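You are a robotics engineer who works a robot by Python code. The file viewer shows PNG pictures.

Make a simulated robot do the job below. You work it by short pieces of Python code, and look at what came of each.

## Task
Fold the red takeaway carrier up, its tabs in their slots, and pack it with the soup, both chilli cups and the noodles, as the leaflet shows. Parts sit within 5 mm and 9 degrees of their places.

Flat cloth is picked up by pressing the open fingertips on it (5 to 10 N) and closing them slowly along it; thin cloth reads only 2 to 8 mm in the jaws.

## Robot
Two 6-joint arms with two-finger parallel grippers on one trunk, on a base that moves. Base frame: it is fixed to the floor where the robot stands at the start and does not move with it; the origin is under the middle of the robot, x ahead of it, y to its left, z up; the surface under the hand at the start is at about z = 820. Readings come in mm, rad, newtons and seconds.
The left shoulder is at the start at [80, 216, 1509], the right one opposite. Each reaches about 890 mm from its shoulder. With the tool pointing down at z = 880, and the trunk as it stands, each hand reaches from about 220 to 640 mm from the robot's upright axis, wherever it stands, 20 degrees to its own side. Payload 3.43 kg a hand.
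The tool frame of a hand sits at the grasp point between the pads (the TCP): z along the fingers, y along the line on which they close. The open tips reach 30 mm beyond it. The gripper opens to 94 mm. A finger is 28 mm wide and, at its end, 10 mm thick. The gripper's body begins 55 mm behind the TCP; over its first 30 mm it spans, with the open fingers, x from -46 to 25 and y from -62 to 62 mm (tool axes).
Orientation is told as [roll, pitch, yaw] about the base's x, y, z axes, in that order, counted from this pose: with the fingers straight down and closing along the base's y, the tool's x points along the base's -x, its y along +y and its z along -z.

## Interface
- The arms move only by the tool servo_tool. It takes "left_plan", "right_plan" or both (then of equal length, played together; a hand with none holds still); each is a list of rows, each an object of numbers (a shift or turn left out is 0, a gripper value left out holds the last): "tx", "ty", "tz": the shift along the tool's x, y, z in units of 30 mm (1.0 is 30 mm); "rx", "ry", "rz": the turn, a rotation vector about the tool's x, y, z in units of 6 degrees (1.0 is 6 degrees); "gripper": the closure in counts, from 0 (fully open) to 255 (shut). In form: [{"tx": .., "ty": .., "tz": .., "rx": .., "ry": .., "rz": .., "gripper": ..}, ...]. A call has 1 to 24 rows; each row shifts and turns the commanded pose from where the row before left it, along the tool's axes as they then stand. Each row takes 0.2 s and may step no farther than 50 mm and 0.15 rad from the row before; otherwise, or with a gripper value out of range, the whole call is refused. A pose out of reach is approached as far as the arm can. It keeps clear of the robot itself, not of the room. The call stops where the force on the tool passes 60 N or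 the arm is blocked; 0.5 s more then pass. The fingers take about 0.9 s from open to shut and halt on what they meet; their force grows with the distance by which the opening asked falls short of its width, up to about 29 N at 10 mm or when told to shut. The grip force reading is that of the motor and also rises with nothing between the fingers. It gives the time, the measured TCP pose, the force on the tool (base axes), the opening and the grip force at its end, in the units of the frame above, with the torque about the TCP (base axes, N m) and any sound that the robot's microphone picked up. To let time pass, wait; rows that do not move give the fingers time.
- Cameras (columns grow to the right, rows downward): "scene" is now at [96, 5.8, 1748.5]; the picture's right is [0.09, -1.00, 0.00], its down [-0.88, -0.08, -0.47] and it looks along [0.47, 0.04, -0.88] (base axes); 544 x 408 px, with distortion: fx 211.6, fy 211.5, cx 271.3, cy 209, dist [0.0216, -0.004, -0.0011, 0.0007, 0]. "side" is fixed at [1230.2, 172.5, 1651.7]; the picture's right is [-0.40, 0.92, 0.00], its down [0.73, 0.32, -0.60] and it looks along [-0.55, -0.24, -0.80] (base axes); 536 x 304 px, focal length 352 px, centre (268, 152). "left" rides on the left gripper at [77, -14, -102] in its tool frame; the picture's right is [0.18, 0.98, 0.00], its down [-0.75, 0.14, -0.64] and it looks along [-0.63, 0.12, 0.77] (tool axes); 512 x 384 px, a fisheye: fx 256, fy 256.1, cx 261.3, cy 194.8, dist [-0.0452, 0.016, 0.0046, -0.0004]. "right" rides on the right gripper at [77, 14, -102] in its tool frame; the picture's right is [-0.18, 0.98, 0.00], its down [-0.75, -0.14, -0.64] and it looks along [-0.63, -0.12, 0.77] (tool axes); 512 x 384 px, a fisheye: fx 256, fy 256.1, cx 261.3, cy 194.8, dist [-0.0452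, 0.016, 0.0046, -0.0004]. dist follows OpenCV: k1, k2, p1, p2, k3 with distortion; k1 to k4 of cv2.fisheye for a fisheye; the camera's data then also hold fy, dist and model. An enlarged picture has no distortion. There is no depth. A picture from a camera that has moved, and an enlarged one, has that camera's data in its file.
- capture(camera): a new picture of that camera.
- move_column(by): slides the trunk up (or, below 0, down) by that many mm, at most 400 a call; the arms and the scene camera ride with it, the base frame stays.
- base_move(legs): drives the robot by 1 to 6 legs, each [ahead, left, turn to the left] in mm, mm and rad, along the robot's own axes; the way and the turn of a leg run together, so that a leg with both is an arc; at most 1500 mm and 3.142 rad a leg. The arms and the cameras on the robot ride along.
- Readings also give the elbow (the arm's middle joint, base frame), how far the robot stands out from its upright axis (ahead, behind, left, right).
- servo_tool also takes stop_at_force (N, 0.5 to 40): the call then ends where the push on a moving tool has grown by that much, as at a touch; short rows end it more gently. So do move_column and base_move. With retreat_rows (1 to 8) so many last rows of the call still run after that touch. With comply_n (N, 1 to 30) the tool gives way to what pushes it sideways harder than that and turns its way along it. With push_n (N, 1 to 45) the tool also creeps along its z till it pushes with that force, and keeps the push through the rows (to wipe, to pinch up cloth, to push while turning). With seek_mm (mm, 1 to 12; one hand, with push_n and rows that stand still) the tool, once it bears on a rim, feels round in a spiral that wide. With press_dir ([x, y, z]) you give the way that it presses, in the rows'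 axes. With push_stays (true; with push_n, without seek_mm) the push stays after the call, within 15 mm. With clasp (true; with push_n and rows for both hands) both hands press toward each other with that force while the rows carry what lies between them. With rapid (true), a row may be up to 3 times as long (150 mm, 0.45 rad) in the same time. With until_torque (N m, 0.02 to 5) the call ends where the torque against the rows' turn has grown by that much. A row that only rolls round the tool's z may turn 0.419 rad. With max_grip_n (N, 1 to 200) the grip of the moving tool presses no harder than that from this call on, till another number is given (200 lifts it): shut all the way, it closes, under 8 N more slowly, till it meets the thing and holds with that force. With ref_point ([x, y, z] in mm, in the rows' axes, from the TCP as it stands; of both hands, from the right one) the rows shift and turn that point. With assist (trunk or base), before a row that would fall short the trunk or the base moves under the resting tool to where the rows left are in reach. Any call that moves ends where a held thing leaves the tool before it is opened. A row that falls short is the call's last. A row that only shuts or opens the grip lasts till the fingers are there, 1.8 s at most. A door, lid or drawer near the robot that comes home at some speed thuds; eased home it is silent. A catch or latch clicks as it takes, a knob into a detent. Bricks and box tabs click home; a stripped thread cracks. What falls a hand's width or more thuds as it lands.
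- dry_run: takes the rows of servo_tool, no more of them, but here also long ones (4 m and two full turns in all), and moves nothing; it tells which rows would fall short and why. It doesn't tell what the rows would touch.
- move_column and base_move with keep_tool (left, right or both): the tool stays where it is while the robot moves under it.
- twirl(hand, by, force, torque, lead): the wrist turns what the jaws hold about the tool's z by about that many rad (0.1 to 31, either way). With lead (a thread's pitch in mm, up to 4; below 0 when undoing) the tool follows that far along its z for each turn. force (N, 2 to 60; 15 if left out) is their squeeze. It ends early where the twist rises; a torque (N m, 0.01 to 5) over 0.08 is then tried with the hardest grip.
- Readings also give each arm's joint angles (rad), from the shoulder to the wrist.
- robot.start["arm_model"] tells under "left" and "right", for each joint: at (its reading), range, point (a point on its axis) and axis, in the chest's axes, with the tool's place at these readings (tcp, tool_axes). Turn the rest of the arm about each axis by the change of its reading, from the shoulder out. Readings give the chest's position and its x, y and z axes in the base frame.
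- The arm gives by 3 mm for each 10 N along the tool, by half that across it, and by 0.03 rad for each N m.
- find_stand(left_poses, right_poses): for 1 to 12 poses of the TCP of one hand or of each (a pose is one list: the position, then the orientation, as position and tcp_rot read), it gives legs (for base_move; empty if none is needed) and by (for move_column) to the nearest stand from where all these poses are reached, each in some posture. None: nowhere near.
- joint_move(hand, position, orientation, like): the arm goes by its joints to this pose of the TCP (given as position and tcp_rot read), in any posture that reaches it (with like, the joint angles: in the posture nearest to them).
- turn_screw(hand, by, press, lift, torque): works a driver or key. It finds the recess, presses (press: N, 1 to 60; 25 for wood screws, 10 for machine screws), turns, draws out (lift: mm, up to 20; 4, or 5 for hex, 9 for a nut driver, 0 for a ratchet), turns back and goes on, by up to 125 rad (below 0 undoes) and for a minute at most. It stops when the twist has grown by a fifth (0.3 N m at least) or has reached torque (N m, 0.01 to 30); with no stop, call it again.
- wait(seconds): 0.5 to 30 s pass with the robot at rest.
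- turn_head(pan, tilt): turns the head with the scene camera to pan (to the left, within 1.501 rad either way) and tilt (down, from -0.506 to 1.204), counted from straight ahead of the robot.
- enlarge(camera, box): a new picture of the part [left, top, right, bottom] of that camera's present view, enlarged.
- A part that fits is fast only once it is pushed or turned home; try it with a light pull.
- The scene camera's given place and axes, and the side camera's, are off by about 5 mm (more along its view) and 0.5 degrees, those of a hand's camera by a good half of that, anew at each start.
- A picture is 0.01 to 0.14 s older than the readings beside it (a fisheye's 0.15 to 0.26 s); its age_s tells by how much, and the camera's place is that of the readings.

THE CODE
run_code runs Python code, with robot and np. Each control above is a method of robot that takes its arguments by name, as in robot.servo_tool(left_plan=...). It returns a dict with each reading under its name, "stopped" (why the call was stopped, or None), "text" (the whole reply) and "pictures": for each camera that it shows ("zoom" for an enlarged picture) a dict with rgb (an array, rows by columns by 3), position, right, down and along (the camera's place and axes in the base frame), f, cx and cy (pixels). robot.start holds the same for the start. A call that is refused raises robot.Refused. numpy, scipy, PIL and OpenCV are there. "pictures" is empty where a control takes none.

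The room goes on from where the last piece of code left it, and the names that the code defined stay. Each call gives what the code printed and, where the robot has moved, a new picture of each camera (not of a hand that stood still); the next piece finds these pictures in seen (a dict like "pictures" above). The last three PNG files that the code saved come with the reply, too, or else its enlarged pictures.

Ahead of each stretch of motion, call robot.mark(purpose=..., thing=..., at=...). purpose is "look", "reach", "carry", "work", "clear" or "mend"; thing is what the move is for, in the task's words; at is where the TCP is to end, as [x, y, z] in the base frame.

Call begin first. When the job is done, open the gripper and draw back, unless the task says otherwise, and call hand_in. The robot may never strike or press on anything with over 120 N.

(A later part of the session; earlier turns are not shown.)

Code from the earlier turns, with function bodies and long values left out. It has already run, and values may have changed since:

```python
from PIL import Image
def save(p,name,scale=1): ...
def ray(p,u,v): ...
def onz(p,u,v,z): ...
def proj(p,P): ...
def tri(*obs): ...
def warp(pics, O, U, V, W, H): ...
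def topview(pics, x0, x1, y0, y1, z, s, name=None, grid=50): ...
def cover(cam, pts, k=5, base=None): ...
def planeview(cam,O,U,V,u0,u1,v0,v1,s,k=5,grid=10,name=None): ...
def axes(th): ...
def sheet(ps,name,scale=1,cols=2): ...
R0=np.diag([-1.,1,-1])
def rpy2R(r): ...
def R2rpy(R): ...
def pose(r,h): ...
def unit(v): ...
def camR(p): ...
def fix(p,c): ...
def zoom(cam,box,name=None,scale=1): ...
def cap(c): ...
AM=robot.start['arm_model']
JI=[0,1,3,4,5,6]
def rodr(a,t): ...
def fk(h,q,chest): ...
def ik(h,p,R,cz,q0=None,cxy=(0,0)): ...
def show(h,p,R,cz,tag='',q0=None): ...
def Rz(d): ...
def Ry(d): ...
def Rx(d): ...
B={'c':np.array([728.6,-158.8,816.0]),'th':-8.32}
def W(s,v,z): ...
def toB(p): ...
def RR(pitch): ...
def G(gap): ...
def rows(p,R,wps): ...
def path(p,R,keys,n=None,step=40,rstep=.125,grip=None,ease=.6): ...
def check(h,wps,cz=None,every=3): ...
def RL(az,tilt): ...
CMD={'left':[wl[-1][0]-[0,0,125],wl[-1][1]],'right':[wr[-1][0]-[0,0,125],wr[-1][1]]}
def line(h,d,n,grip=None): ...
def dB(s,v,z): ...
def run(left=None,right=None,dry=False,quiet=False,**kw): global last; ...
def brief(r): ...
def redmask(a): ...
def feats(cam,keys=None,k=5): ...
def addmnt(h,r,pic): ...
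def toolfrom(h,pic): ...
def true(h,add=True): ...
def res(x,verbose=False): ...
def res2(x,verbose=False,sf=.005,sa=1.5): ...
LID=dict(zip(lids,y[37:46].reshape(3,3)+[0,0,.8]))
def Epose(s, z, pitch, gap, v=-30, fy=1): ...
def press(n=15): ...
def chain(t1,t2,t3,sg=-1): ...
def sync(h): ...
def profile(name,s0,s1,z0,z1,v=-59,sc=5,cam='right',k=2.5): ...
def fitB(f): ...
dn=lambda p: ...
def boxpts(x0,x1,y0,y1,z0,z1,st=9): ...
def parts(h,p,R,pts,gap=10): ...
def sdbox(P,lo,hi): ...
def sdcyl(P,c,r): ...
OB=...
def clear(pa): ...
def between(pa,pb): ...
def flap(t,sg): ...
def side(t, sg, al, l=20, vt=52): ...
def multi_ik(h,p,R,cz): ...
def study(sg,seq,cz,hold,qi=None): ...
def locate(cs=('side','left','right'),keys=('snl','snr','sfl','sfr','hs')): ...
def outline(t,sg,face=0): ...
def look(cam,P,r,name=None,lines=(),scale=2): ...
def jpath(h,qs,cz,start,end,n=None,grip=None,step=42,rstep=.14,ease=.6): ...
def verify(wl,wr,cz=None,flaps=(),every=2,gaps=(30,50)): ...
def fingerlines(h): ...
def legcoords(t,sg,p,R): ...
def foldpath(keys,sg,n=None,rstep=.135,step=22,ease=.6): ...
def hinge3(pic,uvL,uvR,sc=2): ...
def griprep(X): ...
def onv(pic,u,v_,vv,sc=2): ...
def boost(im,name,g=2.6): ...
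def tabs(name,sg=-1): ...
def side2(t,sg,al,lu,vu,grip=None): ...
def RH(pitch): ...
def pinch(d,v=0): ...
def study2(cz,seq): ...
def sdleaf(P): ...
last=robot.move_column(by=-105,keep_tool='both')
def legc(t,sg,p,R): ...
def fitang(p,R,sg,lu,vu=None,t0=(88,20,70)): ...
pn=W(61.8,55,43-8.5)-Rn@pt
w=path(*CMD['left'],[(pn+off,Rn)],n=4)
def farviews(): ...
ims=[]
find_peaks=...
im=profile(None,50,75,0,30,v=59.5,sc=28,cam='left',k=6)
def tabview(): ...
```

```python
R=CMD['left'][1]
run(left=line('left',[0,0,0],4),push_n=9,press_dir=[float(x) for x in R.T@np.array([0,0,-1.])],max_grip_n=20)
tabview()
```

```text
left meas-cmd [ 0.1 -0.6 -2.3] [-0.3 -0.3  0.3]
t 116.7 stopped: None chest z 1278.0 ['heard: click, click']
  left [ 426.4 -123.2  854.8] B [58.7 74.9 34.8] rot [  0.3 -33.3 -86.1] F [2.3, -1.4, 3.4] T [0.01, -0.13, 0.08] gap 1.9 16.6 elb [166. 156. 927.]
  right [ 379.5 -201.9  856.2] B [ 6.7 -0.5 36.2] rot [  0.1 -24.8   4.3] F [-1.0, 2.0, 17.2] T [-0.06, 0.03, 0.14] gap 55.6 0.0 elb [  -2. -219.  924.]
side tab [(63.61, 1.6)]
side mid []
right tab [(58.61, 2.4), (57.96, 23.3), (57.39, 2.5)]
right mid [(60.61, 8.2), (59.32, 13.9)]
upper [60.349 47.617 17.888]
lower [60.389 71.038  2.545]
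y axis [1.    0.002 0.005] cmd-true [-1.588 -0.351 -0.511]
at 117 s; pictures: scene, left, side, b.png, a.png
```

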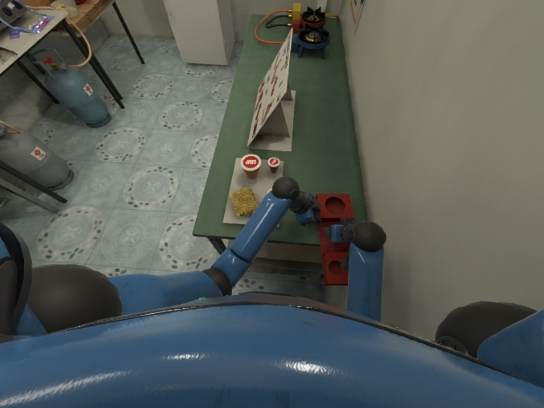

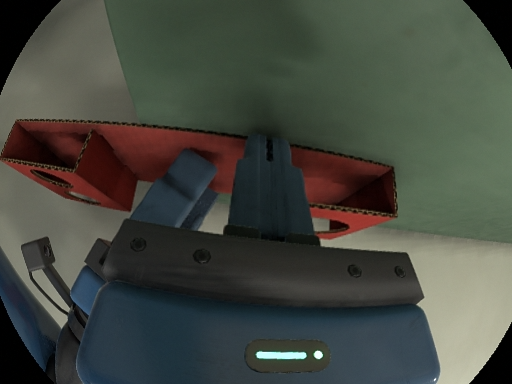

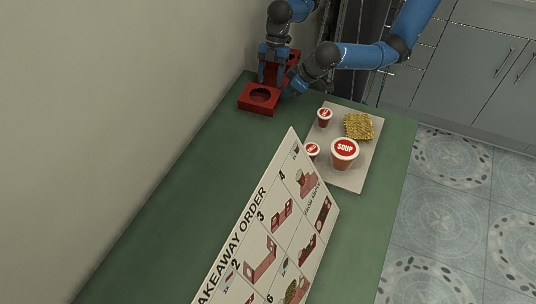

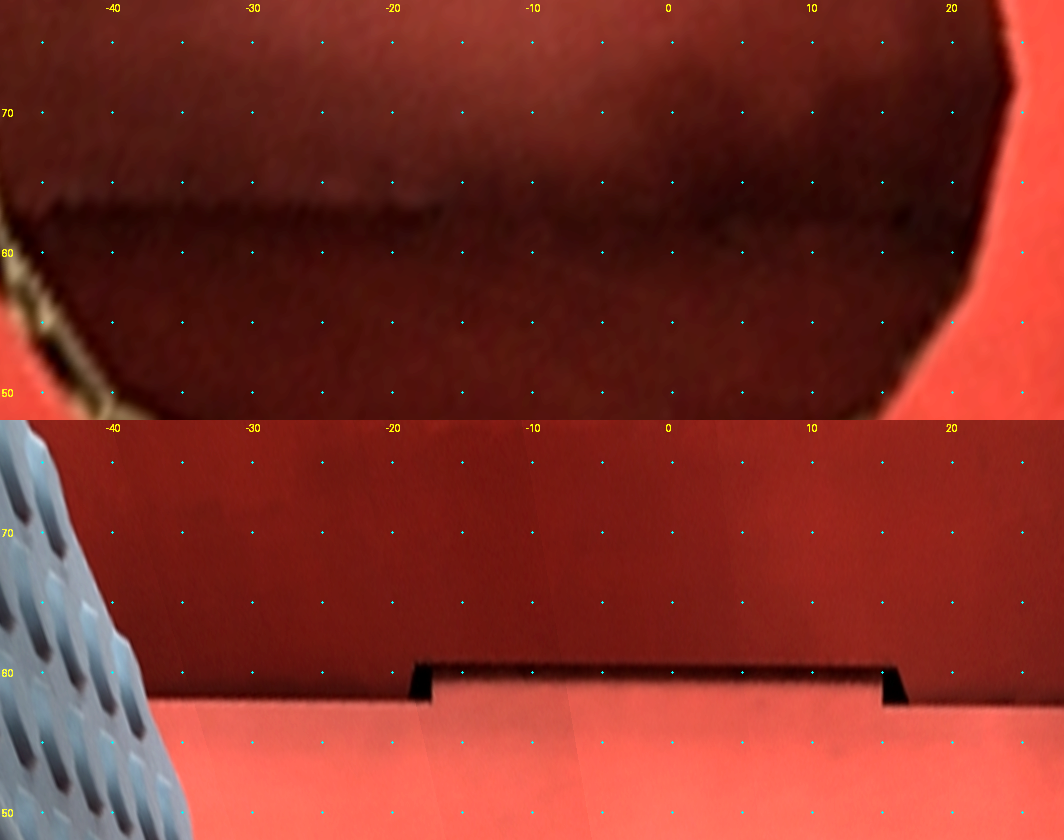

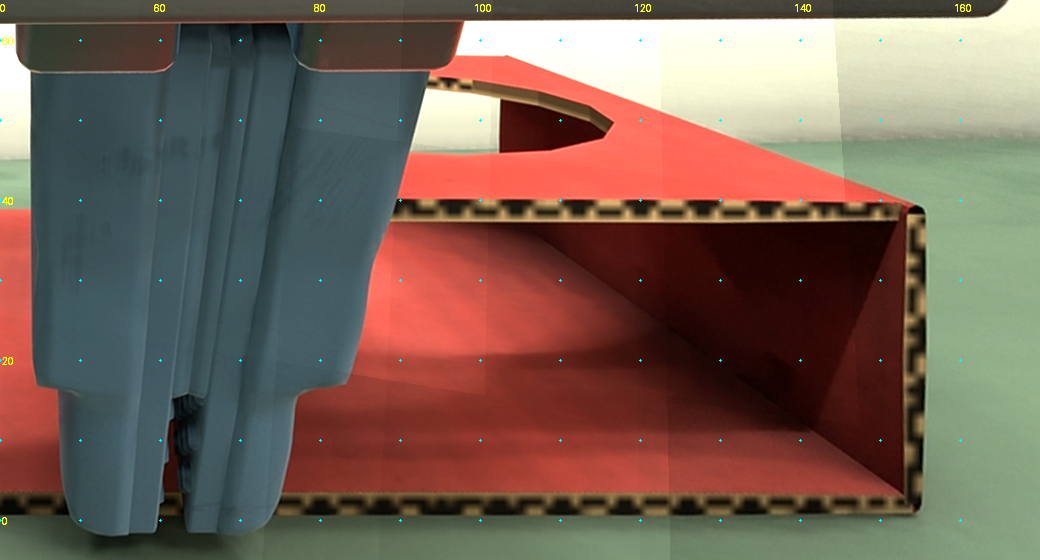

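```python
R=CMD['left'][1]
run(left=line('left',[0,0,0],4),push_n=9,press_dir=[float(x) for x in R.T@np.array([0,0,-1.])])
print(last['left_mean force'])
tabview()
```

```text
left meas-cmd [ 0.  -0.6  0. ] [-0.3 -0.3  0.3]
t 117.7 stopped: None chest z 1278.0 []
  left [ 426.3 -123.2  854.8] B [58.6 74.9 34.8] rot [  0.3 -33.3 -86.1] F [2.0, -1.2, 6.3] T [0.01, -0.13, 0.05] gap 1.9 16.8 elb [166. 156. 927.]
  right [ 379.5 -201.9  856.2] B [ 6.7 -0.5 36.2] rot [  0.  -24.8   4.3] F [0.0, 0.6, 18.2] T [-0.03, -0.01, 0.09] gap 55.6 0.1 elb [  -2. -219.  924.]
[0.76, -0.73, 5.44]
side tab [(63.68, 1.8)]
side mid []
right tab [(58.54, 2.4), (57.96, 23.2), (57.39, 2.2)]
right mid [(59.61, 1.9), (59.04, 17.5)]
upper [60.382 47.695 17.735]
lower [60.416 71.112  2.384]
y axis [1.    0.002 0.005] cmd-true [-1.612 -0.437 -0.349]
at 118 s; pictures: scene, side, b.png, a.png
```

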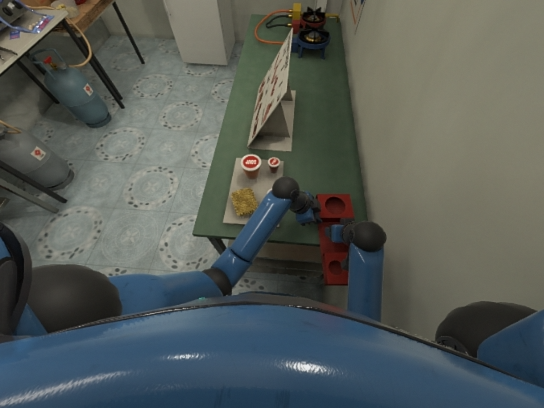

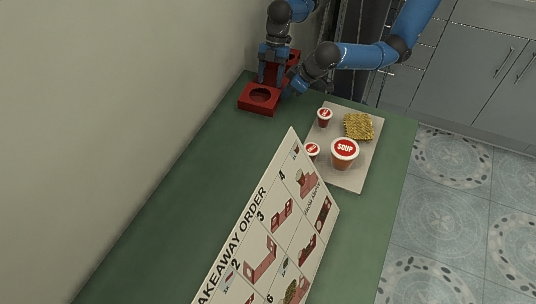

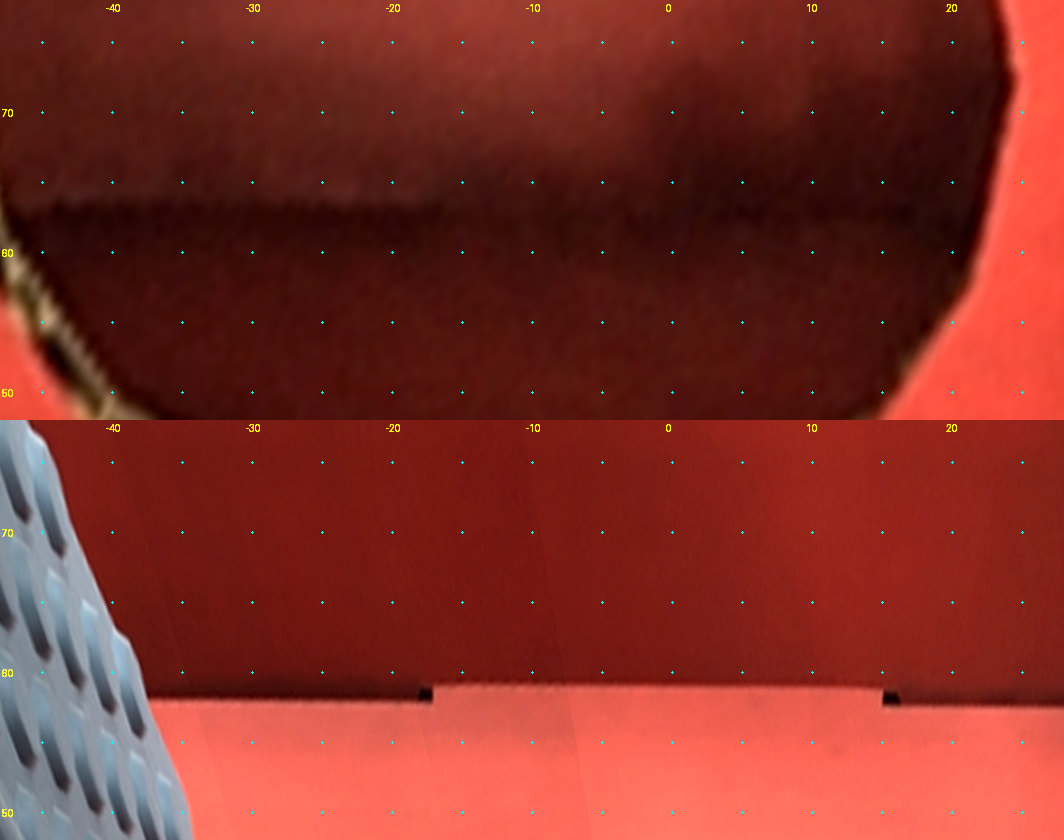

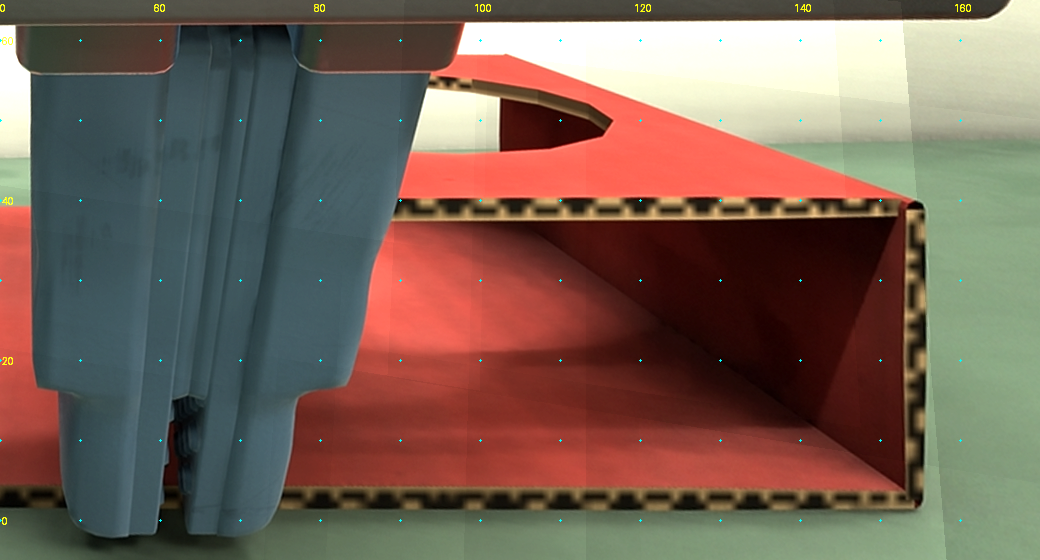

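```python
w=line('left',[.5,0,3.6],2)
run(left=w+[w[-1]]*2)
print(last['left_mean force'])
tabview()
```

```text
left meas-cmd [ 0.  -1.2 -2. ] [-0.2  0.   0.2]
t 118.6 stopped: None chest z 1277.9 []
  left [ 426.8 -123.8  856.4] B [59.1 74.3 36.4] rot [ -0.1 -33.2 -86.1] F [2.7, -0.2, -0.9] T [-0.03, -0.06, 0.08] gap 1.9 16.9 elb [164. 160. 926.]
  right [ 379.6 -201.9  856.2] B [ 6.8 -0.5 36.2] rot [  0.  -24.7   4.4] F [-0.8, 1.8, 18.7] T [-0.01, 0.03, 0.1] gap 55.6 0.1 elb [  -4. -220.  926.]
[2.73, 0.12, -1.04]
side tab [(63.39, 1.5)]
side mid []
right tab [(61.61, 2.7), (60.96, 24.0), (60.39, 2.3)]
right mid [(63.11, 4.9), (62.25, 12.7)]
upper [60.299 47.758 17.341]
lower [60.186 71.185  2.006]
y axis [ 1.     0.003 -0.002] cmd-true [-1.1   -0.488  3.627]
at 119 s; pictures: scene, side, b.png, a.png
```

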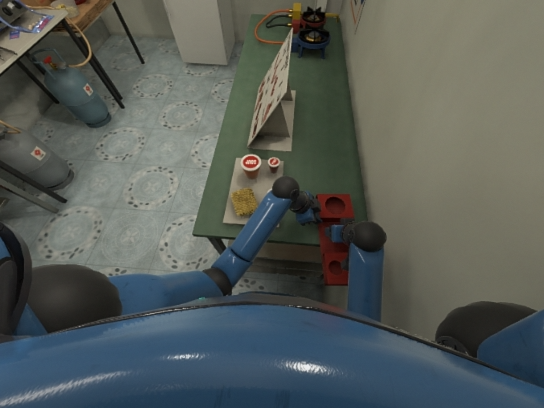

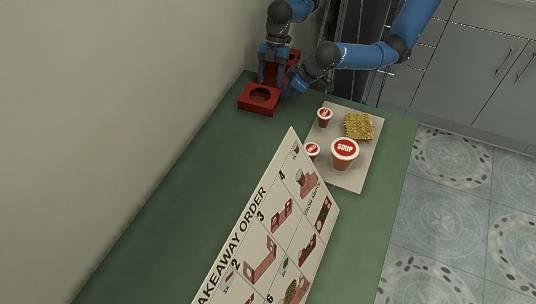

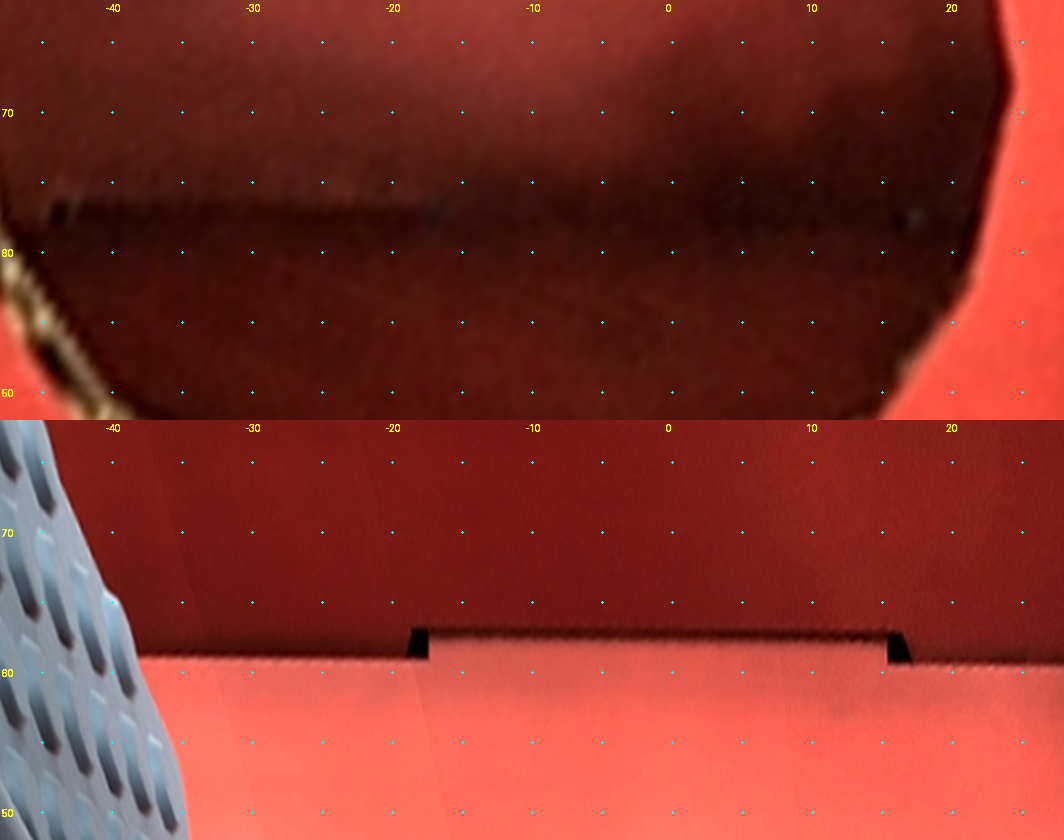

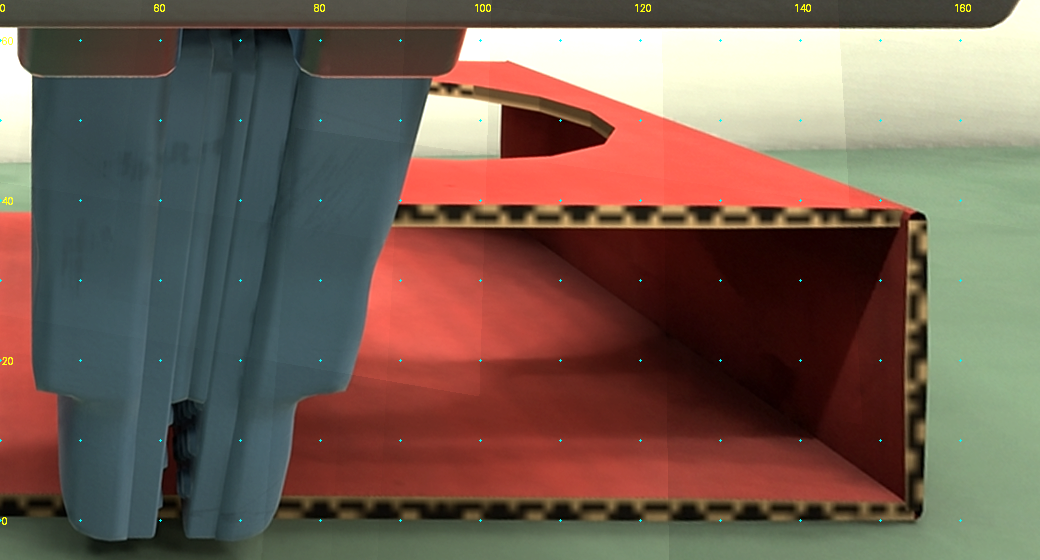

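```python
def circ(c,r): return np.array([np.array(c)+[r*np.cos(a),r*np.sin(a),0] for a in np.linspace(0,2*np.pi,33)])
L=[circ(LID['soup'],38.5),circ(LID['cF'],23),circ(LID['cN'],23)]
look('side',[550,90,860],150,'a.png',L)
look('scene',[550,90,860],150,'b.png',L)
ims=[planeview(c,[0,0,855],[0,-1,0],[1,0,0],-205,-60,400,555,4,k=5)[0] for c in('side','scene')]
Image.fromarray(np.hstack([np.array(i) for i in ims])).save('c.png')
print(OB)
print([ (j['range']) for j in robot.start['arm_model']['left']['joints']] if 'joints' in robot.start['arm_model']['left'] else robot.start['arm_model']['left'])
```

```text
{'table': <function <lambda> at 0x7f33195f6ca0>, 'tray': <function <lambda> at 0x7f33195f77e0>, 'wall': <function <lambda> at 0x7f33195f7f60>, 'soup': <function <lambda> at 0x7f33195f7880>, 'cF': <function <lambda> at 0x7f33195f7d80>, 'cN': <function <lambda> at 0x7f33195f7c40>, 'nood': <function <lambda> at 0x7f33196205e0>, 'leaf': <function sdleaf at 0x7f331963aa20>}
{'at': [0.00087, 0.37333, 0.0, 1.47952, 0.0, -1.85284, -0.00087], 'range': [[-1.8675, 1.8675], [-1.15192, 2.16421], [0.0, 0.0], [0.03491, 2.56563], [-2.86234, 2.86234], [-2.00713, 2.00713], [-3.00197, 3.00197]], 'point': [[79.6, 215.6, 102.1], [79.7, 215.6, 0.2], [119.4, 215.7, -101.0], [246.4, 215.8, -323.7], [354.3, 215.9, -330.9], [561.7, 216.1, -270.8], [561.7, 216.1, -340.8]], 'axis': [[-0.0002, 0.0, 1.0], [0.0009, -1.0, 0.0], [0.0, 0.0, 0.0], [0.0009, -1.0, 0.0], [-0.9604, -0.0009, -0.2785], [0.001, -1.0, -0.0001], [-0.0002, -0.0001, 1.0]], 'slides': [False, False, False, False, False, False, False], 'tcp': [561.7, 216.1, -475.8], 'tool_axes': [[-1.0, 0.0, -0.0002], [0.0, 1.0, 0.0001], [0.0002, 0.0001, -1.0]]}
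at 119 s; pictures: a.png, b.png, c.png
```

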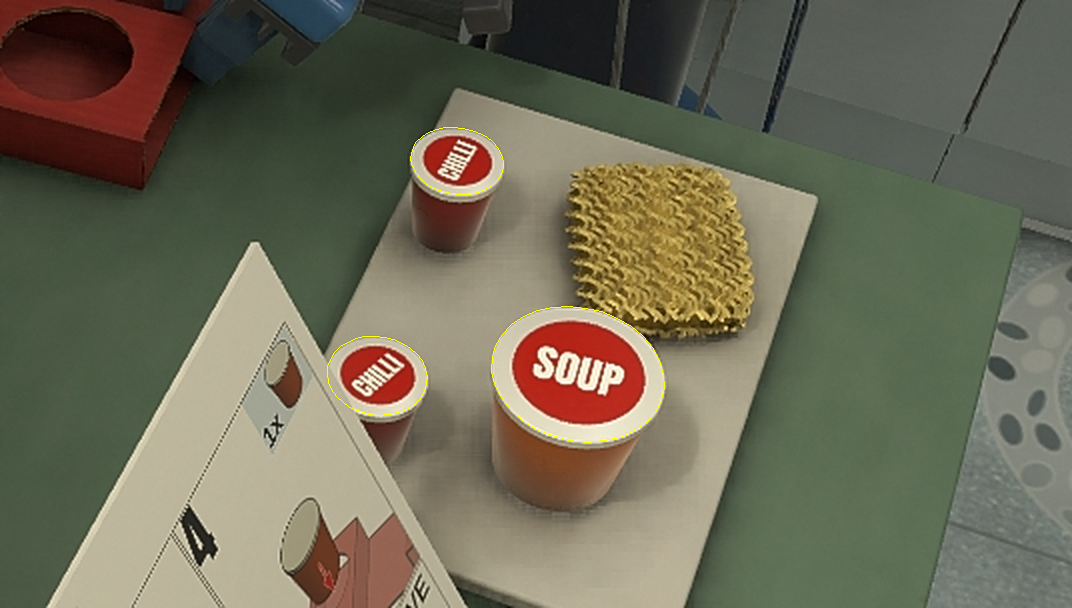

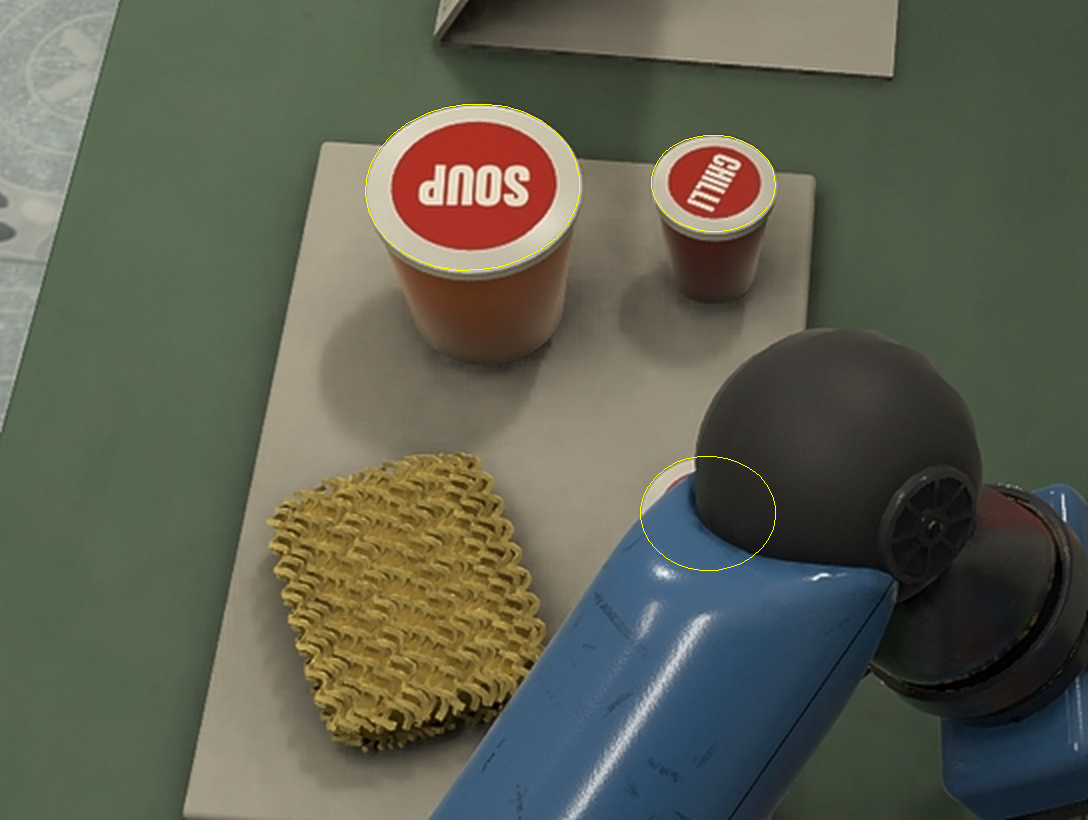

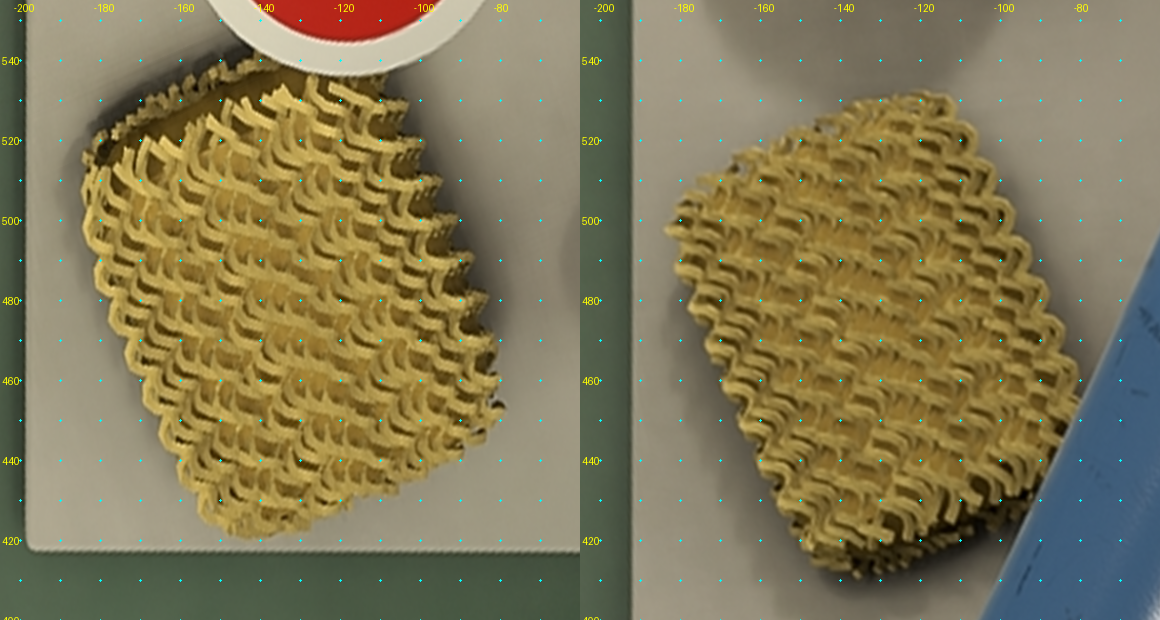

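```python
def RU(az,tilt): return Rz(az)@Ry(-tilt)@R0
def marg(h,q):
    r=np.array(AM[h]['range'])[JI];return float(np.minimum(q[JI]-r[:,0],r[:,1]-q[JI]).min())
def tst(h,p,R,cz):
    q,e,pts=ik(h,np.array(p,float),R,cz);return f'e{e:.0f} m{marg(h,q):.2f} el{q[3]:.2f}'
c=W(172,0,0);print(c)
hs=c+dB(108.5,0,0);h1=c+dB(-108.5,29.2,0);h2=c+dB(-108.5,-29.2,0)
for cz in(1340,1380,1420):
  for tilt in(15,25,35):
    print(cz,tilt,'L soup',[tst('left',[*hs[:2],z]-15*RU(-35,tilt)[:,2],RU(-35,tilt),cz) for z in(897,960)],[tst('left',[615,121,z]-15*RU(-20,tilt)[:,2],RU(-20,tilt),cz) for z in(902,975)],
      'R soup',[tst('right',[*hs[:2],z]-15*RU(4,tilt)[:,2],RU(4,tilt),cz) for z in(897,960)],[tst('right',[615,121,z]-15*RU(32,tilt)[:,2],RU(32,tilt),cz) for z in(902,975)])
for cz in(1340,1380,1420):
  for tilt in(0,10,20):
    print(cz,tilt,'L chilli',[tst('left',[*p[:2],z]-18*RU(-60,tilt)[:,2],RU(-60,tilt),cz) for p in(h1,h2) for z in(878,940)],[tst('left',[*LID[k][:2],z]-18*RU(-25,tilt)[:,2],RU(-25,tilt),cz) for k in('cN','cF') for z in(884,940)])
    print(cz,tilt,'L nood',[tst('left',[477,131,z],RU(22,tilt),cz) for z in(860,930)],[tst('left',[*c[:2],z],RU(4,tilt),cz) for z in(855,900)])
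```

```text
[ 544.366 -190.569  820.   ]
1340 15 L soup ['e0 m0.35 el0.39', 'e0 m0.57 el0.72'] ['e0 m0.29 el1.56', 'e0 m0.09 el1.68'] R soup ['e0 m0.36 el1.41', 'e0 m0.19 el1.53'] ['e0 m0.48 el1.11', 'e0 m0.29 el1.25']
1340 25 L soup ['e0 m0.79 el0.83', 'e0 m0.63 el1.01'] ['e0 m0.45 el1.67', 'e0 m0.24 el1.80'] R soup ['e0 m0.51 el1.55', 'e0 m0.34 el1.66'] ['e0 m0.60 el1.28', 'e0 m0.41 el1.42']
1340 35 L soup ['e0 m0.93 el1.02', 'e0 m0.75 el1.18'] ['e0 m0.64 el1.75', 'e0 m0.42 el1.89'] R soup ['e0 m0.70 el1.64', 'e0 m0.51 el1.77'] ['e0 m0.77 el1.40', 'e0 m0.57 el1.55']
1380 15 L soup ['e9 m0.18 el0.22', 'e0 m0.52 el0.56'] ['e0 m0.40 el1.47', 'e0 m0.20 el1.62'] R soup ['e0 m0.47 el1.32', 'e0 m0.30 el1.46'] ['e0 m0.60 el0.99', 'e0 m0.39 el1.18']
1380 25 L soup ['e0 m0.61 el0.65', 'e0 m0.74 el0.90'] ['e0 m0.56 el1.58', 'e0 m0.35 el1.74'] R soup ['e0 m0.63 el1.45', 'e0 m0.45 el1.59'] ['e0 m0.72 el1.18', 'e0 m0.51 el1.35']
1380 35 L soup ['e0 m0.84 el0.88', 'e0 m0.86 el1.09'] ['e0 m0.76 el1.66', 'e0 m0.54 el1.82'] R soup ['e0 m0.81 el1.54', 'e0 m0.63 el1.69'] ['e0 m0.88 el1.30', 'e0 m0.67 el1.47']
1420 15 L soup ['e23 m0.18 el0.22', 'e3 m0.18 el0.22'] ['e0 m0.52 el1.36', 'e0 m0.31 el1.54'] R soup ['e0 m0.60 el1.20', 'e0 m0.41 el1.38'] ['e0 m0.74 el0.84', 'e0 m0.50 el1.09']
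1420 25 L soup ['e2 m0.18 el0.22', 'e0 m0.73 el0.76'] ['e0 m0.68 el1.48', 'e0 m0.47 el1.66'] R soup ['e0 m0.75 el1.34', 'e0 m0.56 el1.51'] ['e0 m0.85 el1.05', 'e0 m0.62 el1.27']
1420 35 L soup ['e0 m0.63 el0.67', 'e0 m0.93 el0.97'] ['e0 m0.88 el1.55', 'e0 m0.66 el1.74'] R soup ['e0 m0.94 el1.42', 'e0 m0.75 el1.60'] ['e0 m1.01 el1.17', 'e0 m0.79 el1.39']
1340 0 L chilli ['e0 m0.13 el1.37', 'e8 m0.00 el1.49', 'e0 m0.24 el1.11', 'e0 m0.07 el1.24'] ['e0 m0.01 el1.67', 'e30 m0.00 el1.80', 'e0 m0.28 el1.00', 'e0 m0.12 el1.13']
1340 0 L nood ['e0 m0.08 el1.76', 'e25 m0.00 el1.94'] ['e0 m0.45 el0.49', 'e0 m0.40 el0.75']
1340 10 L chilli ['e0 m0.25 el1.53', 'e0 m0.08 el1.65', 'e0 m0.33 el1.32', 'e0 m0.16 el1.44'] ['e0 m0.15 el1.81', 'e3 m0.00 el1.91', 'e0 m0.36 el1.23', 'e0 m0.21 el1.35']
1340 10 L nood ['e0 m0.21 el1.85', 'e1 m0.00 el2.00'] ['e0 m0.58 el0.78', 'e0 m0.43 el0.95']
1340 20 L chilli ['e0 m0.39 el1.66', 'e0 m0.22 el1.78', 'e0 m0.46 el1.47', 'e0 m0.29 el1.59'] ['e0 m0.32 el1.92', 'e0 m0.15 el2.02', 'e0 m0.48 el1.40', 'e0 m0.33 el1.51']
1340 20 L nood ['e0 m0.36 el1.92', 'e0 m0.14 el2.07'] ['e0 m0.63 el0.94', 'e0 m0.49 el1.08']
1380 0 L chilli ['e0 m0.25 el1.27', 'e0 m0.07 el1.41', 'e0 m0.36 el0.99', 'e0 m0.18 el1.16'] ['e0 m0.13 el1.58', 'e7 m0.00 el1.71', 'e0 m0.41 el0.87', 'e0 m0.23 el1.04']
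1380 0 L nood ['e0 m0.20 el1.66', 'e2 m0.00 el1.83'] ['e8 m0.18 el0.22', 'e0 m0.49 el0.53']
1380 10 L chilli ['e0 m0.36 el1.44', 'e0 m0.18 el1.58', 'e0 m0.45 el1.21', 'e0 m0.27 el1.36'] ['e0 m0.27 el1.72', 'e0 m0.10 el1.84', 'e0 m0.47 el1.13', 'e0 m0.31 el1.27']
1380 10 L nood ['e0 m0.33 el1.75', 'e0 m0.12 el1.92'] ['e0 m0.51 el0.54', 'e0 m0.56 el0.81']
1380 20 L chilli ['e0 m0.51 el1.56', 'e0 m0.33 el1.70', 'e0 m0.58 el1.37', 'e0 m0.40 el1.52'] ['e0 m0.45 el1.82', 'e0 m0.27 el1.95', 'e0 m0.60 el1.30', 'e0 m0.44 el1.43']
1380 20 L nood ['e0 m0.48 el1.81', 'e0 m0.27 el1.99'] ['e0 m0.72 el0.75', 'e0 m0.62 el0.95']
1420 0 L chilli ['e0 m0.37 el1.14', 'e0 m0.18 el1.32', 'e0 m0.51 el0.83', 'e0 m0.30 el1.06'] ['e0 m0.25 el1.48', 'e0 m0.08 el1.62', 'e0 m0.56 el0.68', 'e0 m0.35 el0.93']
1420 0 L nood ['e0 m0.32 el1.54', 'e0 m0.11 el1.74'] ['e23 m0.18 el0.22', 'e7 m0.18 el0.22']
1420 10 L chilli ['e0 m0.48 el1.32', 'e0 m0.30 el1.49', 'e0 m0.58 el1.08', 'e0 m0.38 el1.27'] ['e0 m0.39 el1.62', 'e0 m0.22 el1.76', 'e0 m0.60 el0.99', 'e0 m0.43 el1.17']
1420 10 L nood ['e0 m0.46 el1.63', 'e0 m0.24 el1.83'] ['e9 m0.18 el0.22', 'e0 m0.55 el0.58']
1420 20 L chilli ['e0 m0.63 el1.45', 'e0 m0.45 el1.62', 'e0 m0.70 el1.25', 'e0 m0.52 el1.43'] ['e0 m0.57 el1.72', 'e0 m0.40 el1.86', 'e0 m0.72 el1.17', 'e0 m0.55 el1.34']
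1420 20 L nood ['e0 m0.60 el1.69', 'e0 m0.39 el1.89'] ['e0 m0.37 el0.41', 'e0 m0.74 el0.78']
at 119 s; pictures: none, as the robot has not moved
```

```python
p,R=CMD['left'];p1=p+[0,0,-2.0]
pe=p1-70*R[:,2]+dB(0,12,0)
w=[(p1,R,None),(p1,R,G(13))]+path(p1,R,[(p1-25*R[:,2]+dB(0,2,0),R),(pe,R)],n=4)
verify(w,None,every=1,gaps=(13,56))
robot.mark(purpose='clear',thing='far leg of the takeaway carrier',at=[float(x) for x in pe])
run(left=w)
im=profile(None,-170,170,-5,65,v=59,sc=4,cam='left',k=3);boost(im,'a.png',1.8)
im,raw=planeview('right',W(0,0,2.7),dB(0,1,0),dB(1,0,0),-48,28,48,78,14,k=6,grid=5);boost(im,'b.png',2)
look('side',W(20,0,20),170,'c.png',outline((90,90,90),1)+outline((90,90,90),-1))
```

```text
0  l e0 [-0.59  0.19  1.81  0.45 -1.62 -0.81] [ 427. -123.  856.] (49, 'cam', 'cN') (16, 'fing', 'fing')
1  l e0 [-0.59  0.19  1.81  0.45 -1.62 -0.81] [ 427. -123.  856.] (49, 'cam', 'cN') (16, 'fing', 'fing')
2  l e0 [-0.57  0.19  1.86  0.46 -1.66 -0.8 ] [ 426. -114.  868.] (52, 'cam', 'cN') (25, 'fing', 'fing')
3  l e0 [-0.54  0.18  1.92  0.47 -1.73 -0.8 ] [425. -99. 887.] (62, 'cam', 'cN') (37, 'fing', 'fing')
4  l e0 [-0.51  0.18  1.99  0.49 -1.8  -0.79] [424. -83. 905.] (65, 'body', 'cN') (55, 'fing', 'fing')
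5  l e0 [-0.48  0.18  2.02  0.5  -1.84 -0.79] [423. -73. 915.] (69, 'body', 'cN') (63, 'fing', 'body')
left meas-cmd [-1.3 -0.5 -2.3] [ 0.2 -0.1  0.4]
t 120.7 stopped: None chest z 1278.0 []
  left [422.2 -73.1 912.8] B [ 57.8 125.2  92.8] rot [  0.1 -32.8 -85.9] F [-0.1, 0.6, -1.1] T [0.02, 0.0, 0.01] gap 13.0 0.1 elb [168. 168. 927.]
  right [ 379.5 -202.   856.2] B [ 6.7 -0.6 36.2] rot [  0.1 -24.7   4.4] F [0.1, 1.2, 18.3] T [-0.02, 0.0, 0.13] gap 55.6 0.1 elb [  -1. -217.  922.]
at 121 s; pictures: scene, left, side, a.png, b.png, c.png
```

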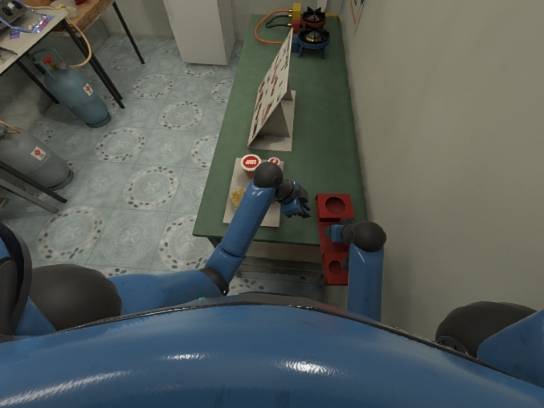

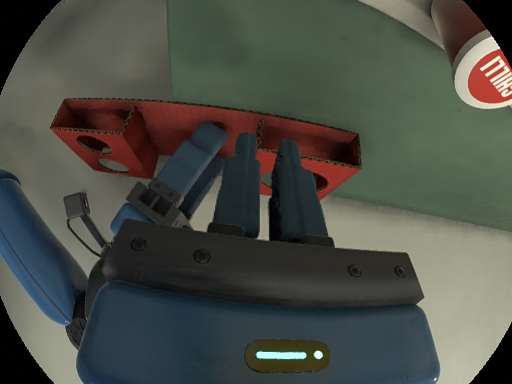

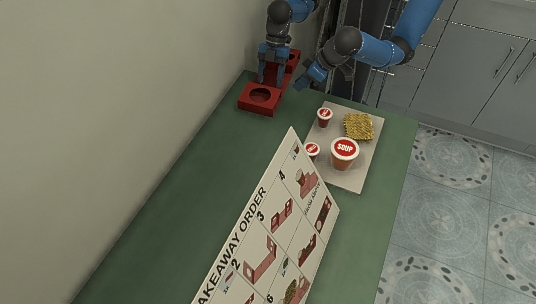

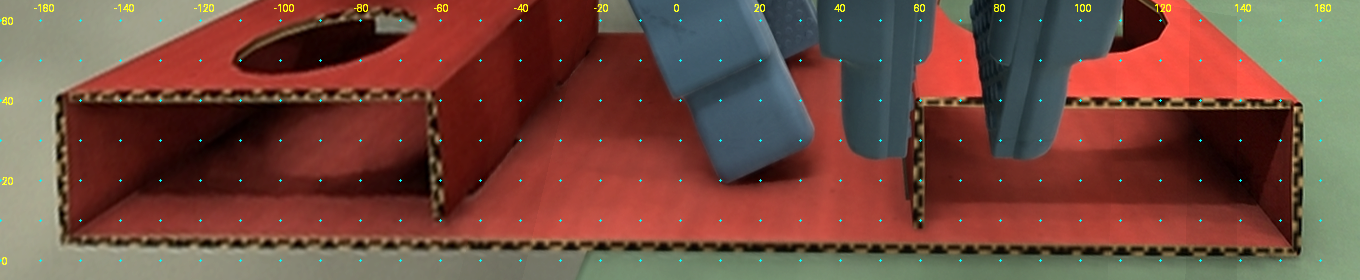

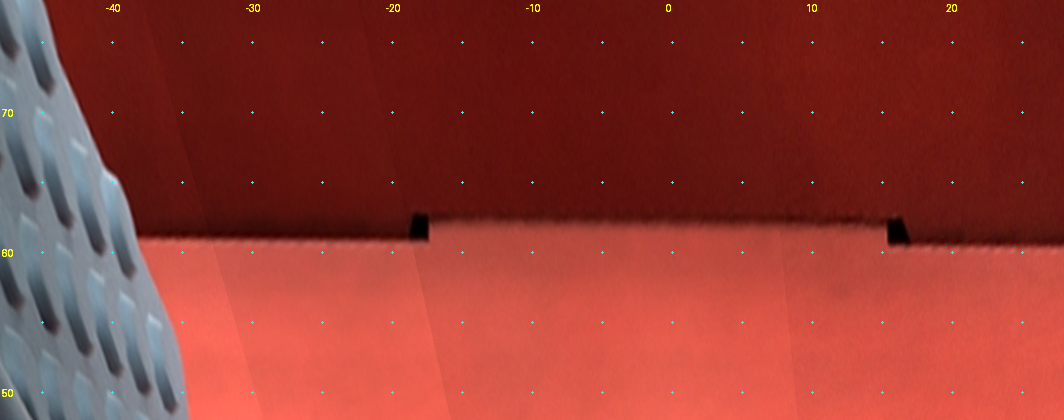

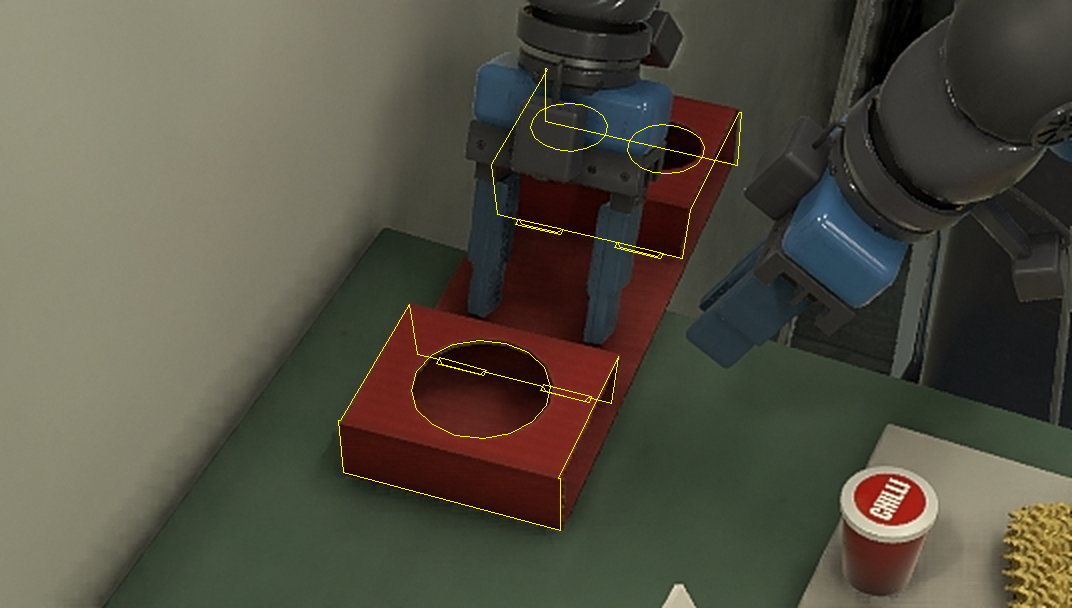

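```python
p,R=CMD['right'];print(true('right',False)[0])
w=[(p-7*R[:,2],R,None)]+path(p-7*R[:,2],R,[(W(29,-.5,43.5),R)],n=3)
robot.mark(purpose='reach',thing='far leg of the takeaway carrier',at=[float(x) for x in w[-1][0]])
run(right=w)
p,R=true('right',False);print(toB(p),[toB(p+R@np.array(c,float)) for c in([14,30,30],[-14,30,30],[-14,-30,30])])
im=profile(None,-170,170,-5,75,v=38,sc=4,cam='left',k=3);boost(im,'a.png',1.8)
wp=path(*CMD['right'],[(CMD['right'][0]+dB(186,10,0),CMD['right'][1])],n=14)
verify(None,wp,every=3,gaps=(13,56))
```

```text
[ 379.026 -201.618  856.673]
right meas-cmd [ 2.5  0.5 -8.5] [-0.1 -0.   0.2]
t 121.9 stopped: None chest z 1278.9 []
  left [424.4 -74.4 912.7] B [ 59.9 123.8  92.7] rot [  0.  -32.7 -85.9] F [-0.2, 0.3, 0.1] T [0.02, 0.02, 0.0] gap 13.0 0.1 elb [172. 166. 929.]
  right [ 404.2 -199.9  855. ] B [31.5 -0.1 35. ] rot [ -0.1 -24.    4. ] F [0.2, 0.1, -0.6] T [0.0, 0.03, 0.01] gap 55.6 0.1 elb [  27. -217.  917.]
[30.471 -1.32  36.73 ] [array([29.814, 28.689,  3.64 ]), array([55.362, 28.819, 15.096]), array([ 55.678, -31.18 ,  15.073])]
0  r e0 [-0.04 -0.22  2.34  0.01 -1.7  -0.02] [ 410. -199.  864.] (53, 'upper', 'wall') (54, 'fing', 'body')
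3  r e0 [-0.05 -0.1   2.23  0.   -1.71 -0.01] [ 452. -194.  864.] (54, 'upper', 'wall') (46, 'fing', 'body')
6  r e0 [-0.06  0.01  2.11  0.   -1.7  -0.  ] [ 494. -189.  864.] (54, 'upper', 'wall') (43, 'fing', 'body')
9  r e0 [-0.07  0.12  1.97 -0.   -1.68  0.  ] [ 536. -184.  864.] (55, 'upper', 'wall') (57, 'fing', 'cam')
12  r e0 [-0.07  0.23  1.83 -0.   -1.64  0.01] [ 578. -179.  864.] (56, 'upper', 'wall') (55, 'fing', 'cam')
13  r e0 [-0.08  0.25  1.8  -0.   -1.63  0.01] [ 587. -178.  864.] (56, 'upper', 'wall') (56, 'fing', 'cam')
at 122 s; pictures: scene, right, side, a.png
```

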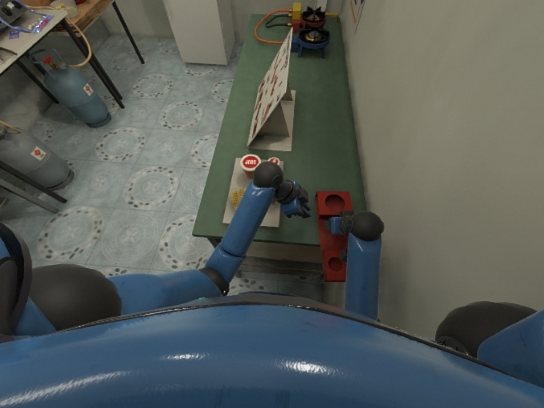

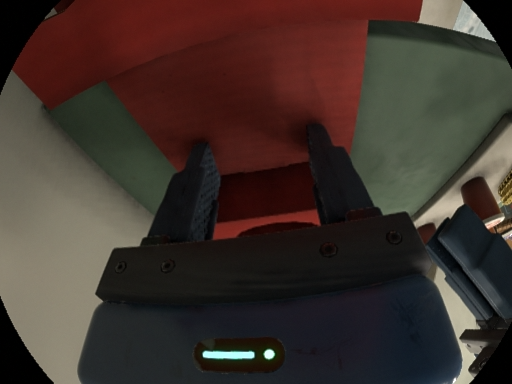

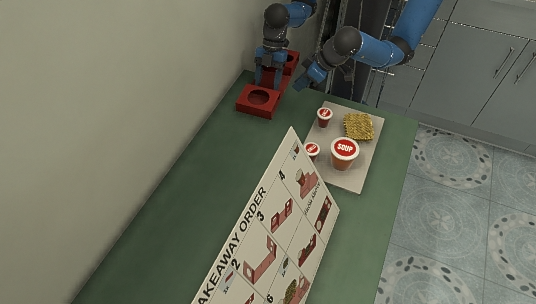

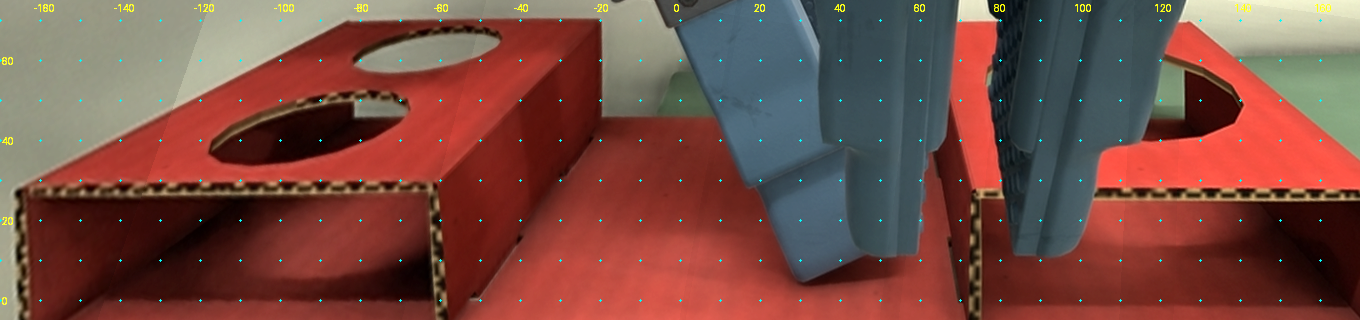

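```python
CMD['right'][0]=(true('right',False)[0]+np.array(last['right_position']))/2
p,R=CMD['right']
wp=[(p+dB(3,0,5),R,None),(p+dB(12,0,5.5),R,None)]+path(p+dB(12,0,5.5),R,[(p+dB(186,10,5.5),R)],n=13)
robot.mark(purpose='carry',thing='takeaway carrier back fully onto the table',at=[float(x) for x in wp[-1][0]])
run(right=wp)
p,R=true('right',False);print(toB(p))
B['c']=B['c']+dB(toB(p)[0]-35.3,10,0);print(B)
look('side',W(0,0,20),170,'a.png',outline((90,90,90),1)+outline((90,90,90),-1))
look('scene',W(0,0,20),170,'b.png',outline((90,90,90),1)+outline((90,90,90),-1))
im=profile(None,-170,170,-5,65,v=59,sc=4,cam='left',k=3);boost(im,'c.png',1.8)
```

```text
right meas-cmd [-0.7  1.6 -0.7] [-0.  -0.1  0.2]
t 125.5 stopped: None chest z 1278.9 []
  left [424.5 -74.4 912.4] B [ 60.  123.8  92.4] rot [ -0.1 -32.7 -86. ] F [-0.4, 0.4, -0.6] T [0.0, -0.04, 0.01] gap 13.0 0.0 elb [172. 166. 928.]
  right [ 588.  -176.8  860.7] B [216.4  10.9  40.7] rot [ -0.1 -24.1   4. ] F [0.7, -1.1, 0.1] T [-0.02, 0.02, 0.0] gap 55.6 0.1 elb [ 204. -207.  937.]
[215.197  10.565  40.893]
{'c': array([ 551.592, -180.074,  820.   ]), 'th': 3.75}
at 126 s; pictures: scene, right, side, a.png, b.png, c.png
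```

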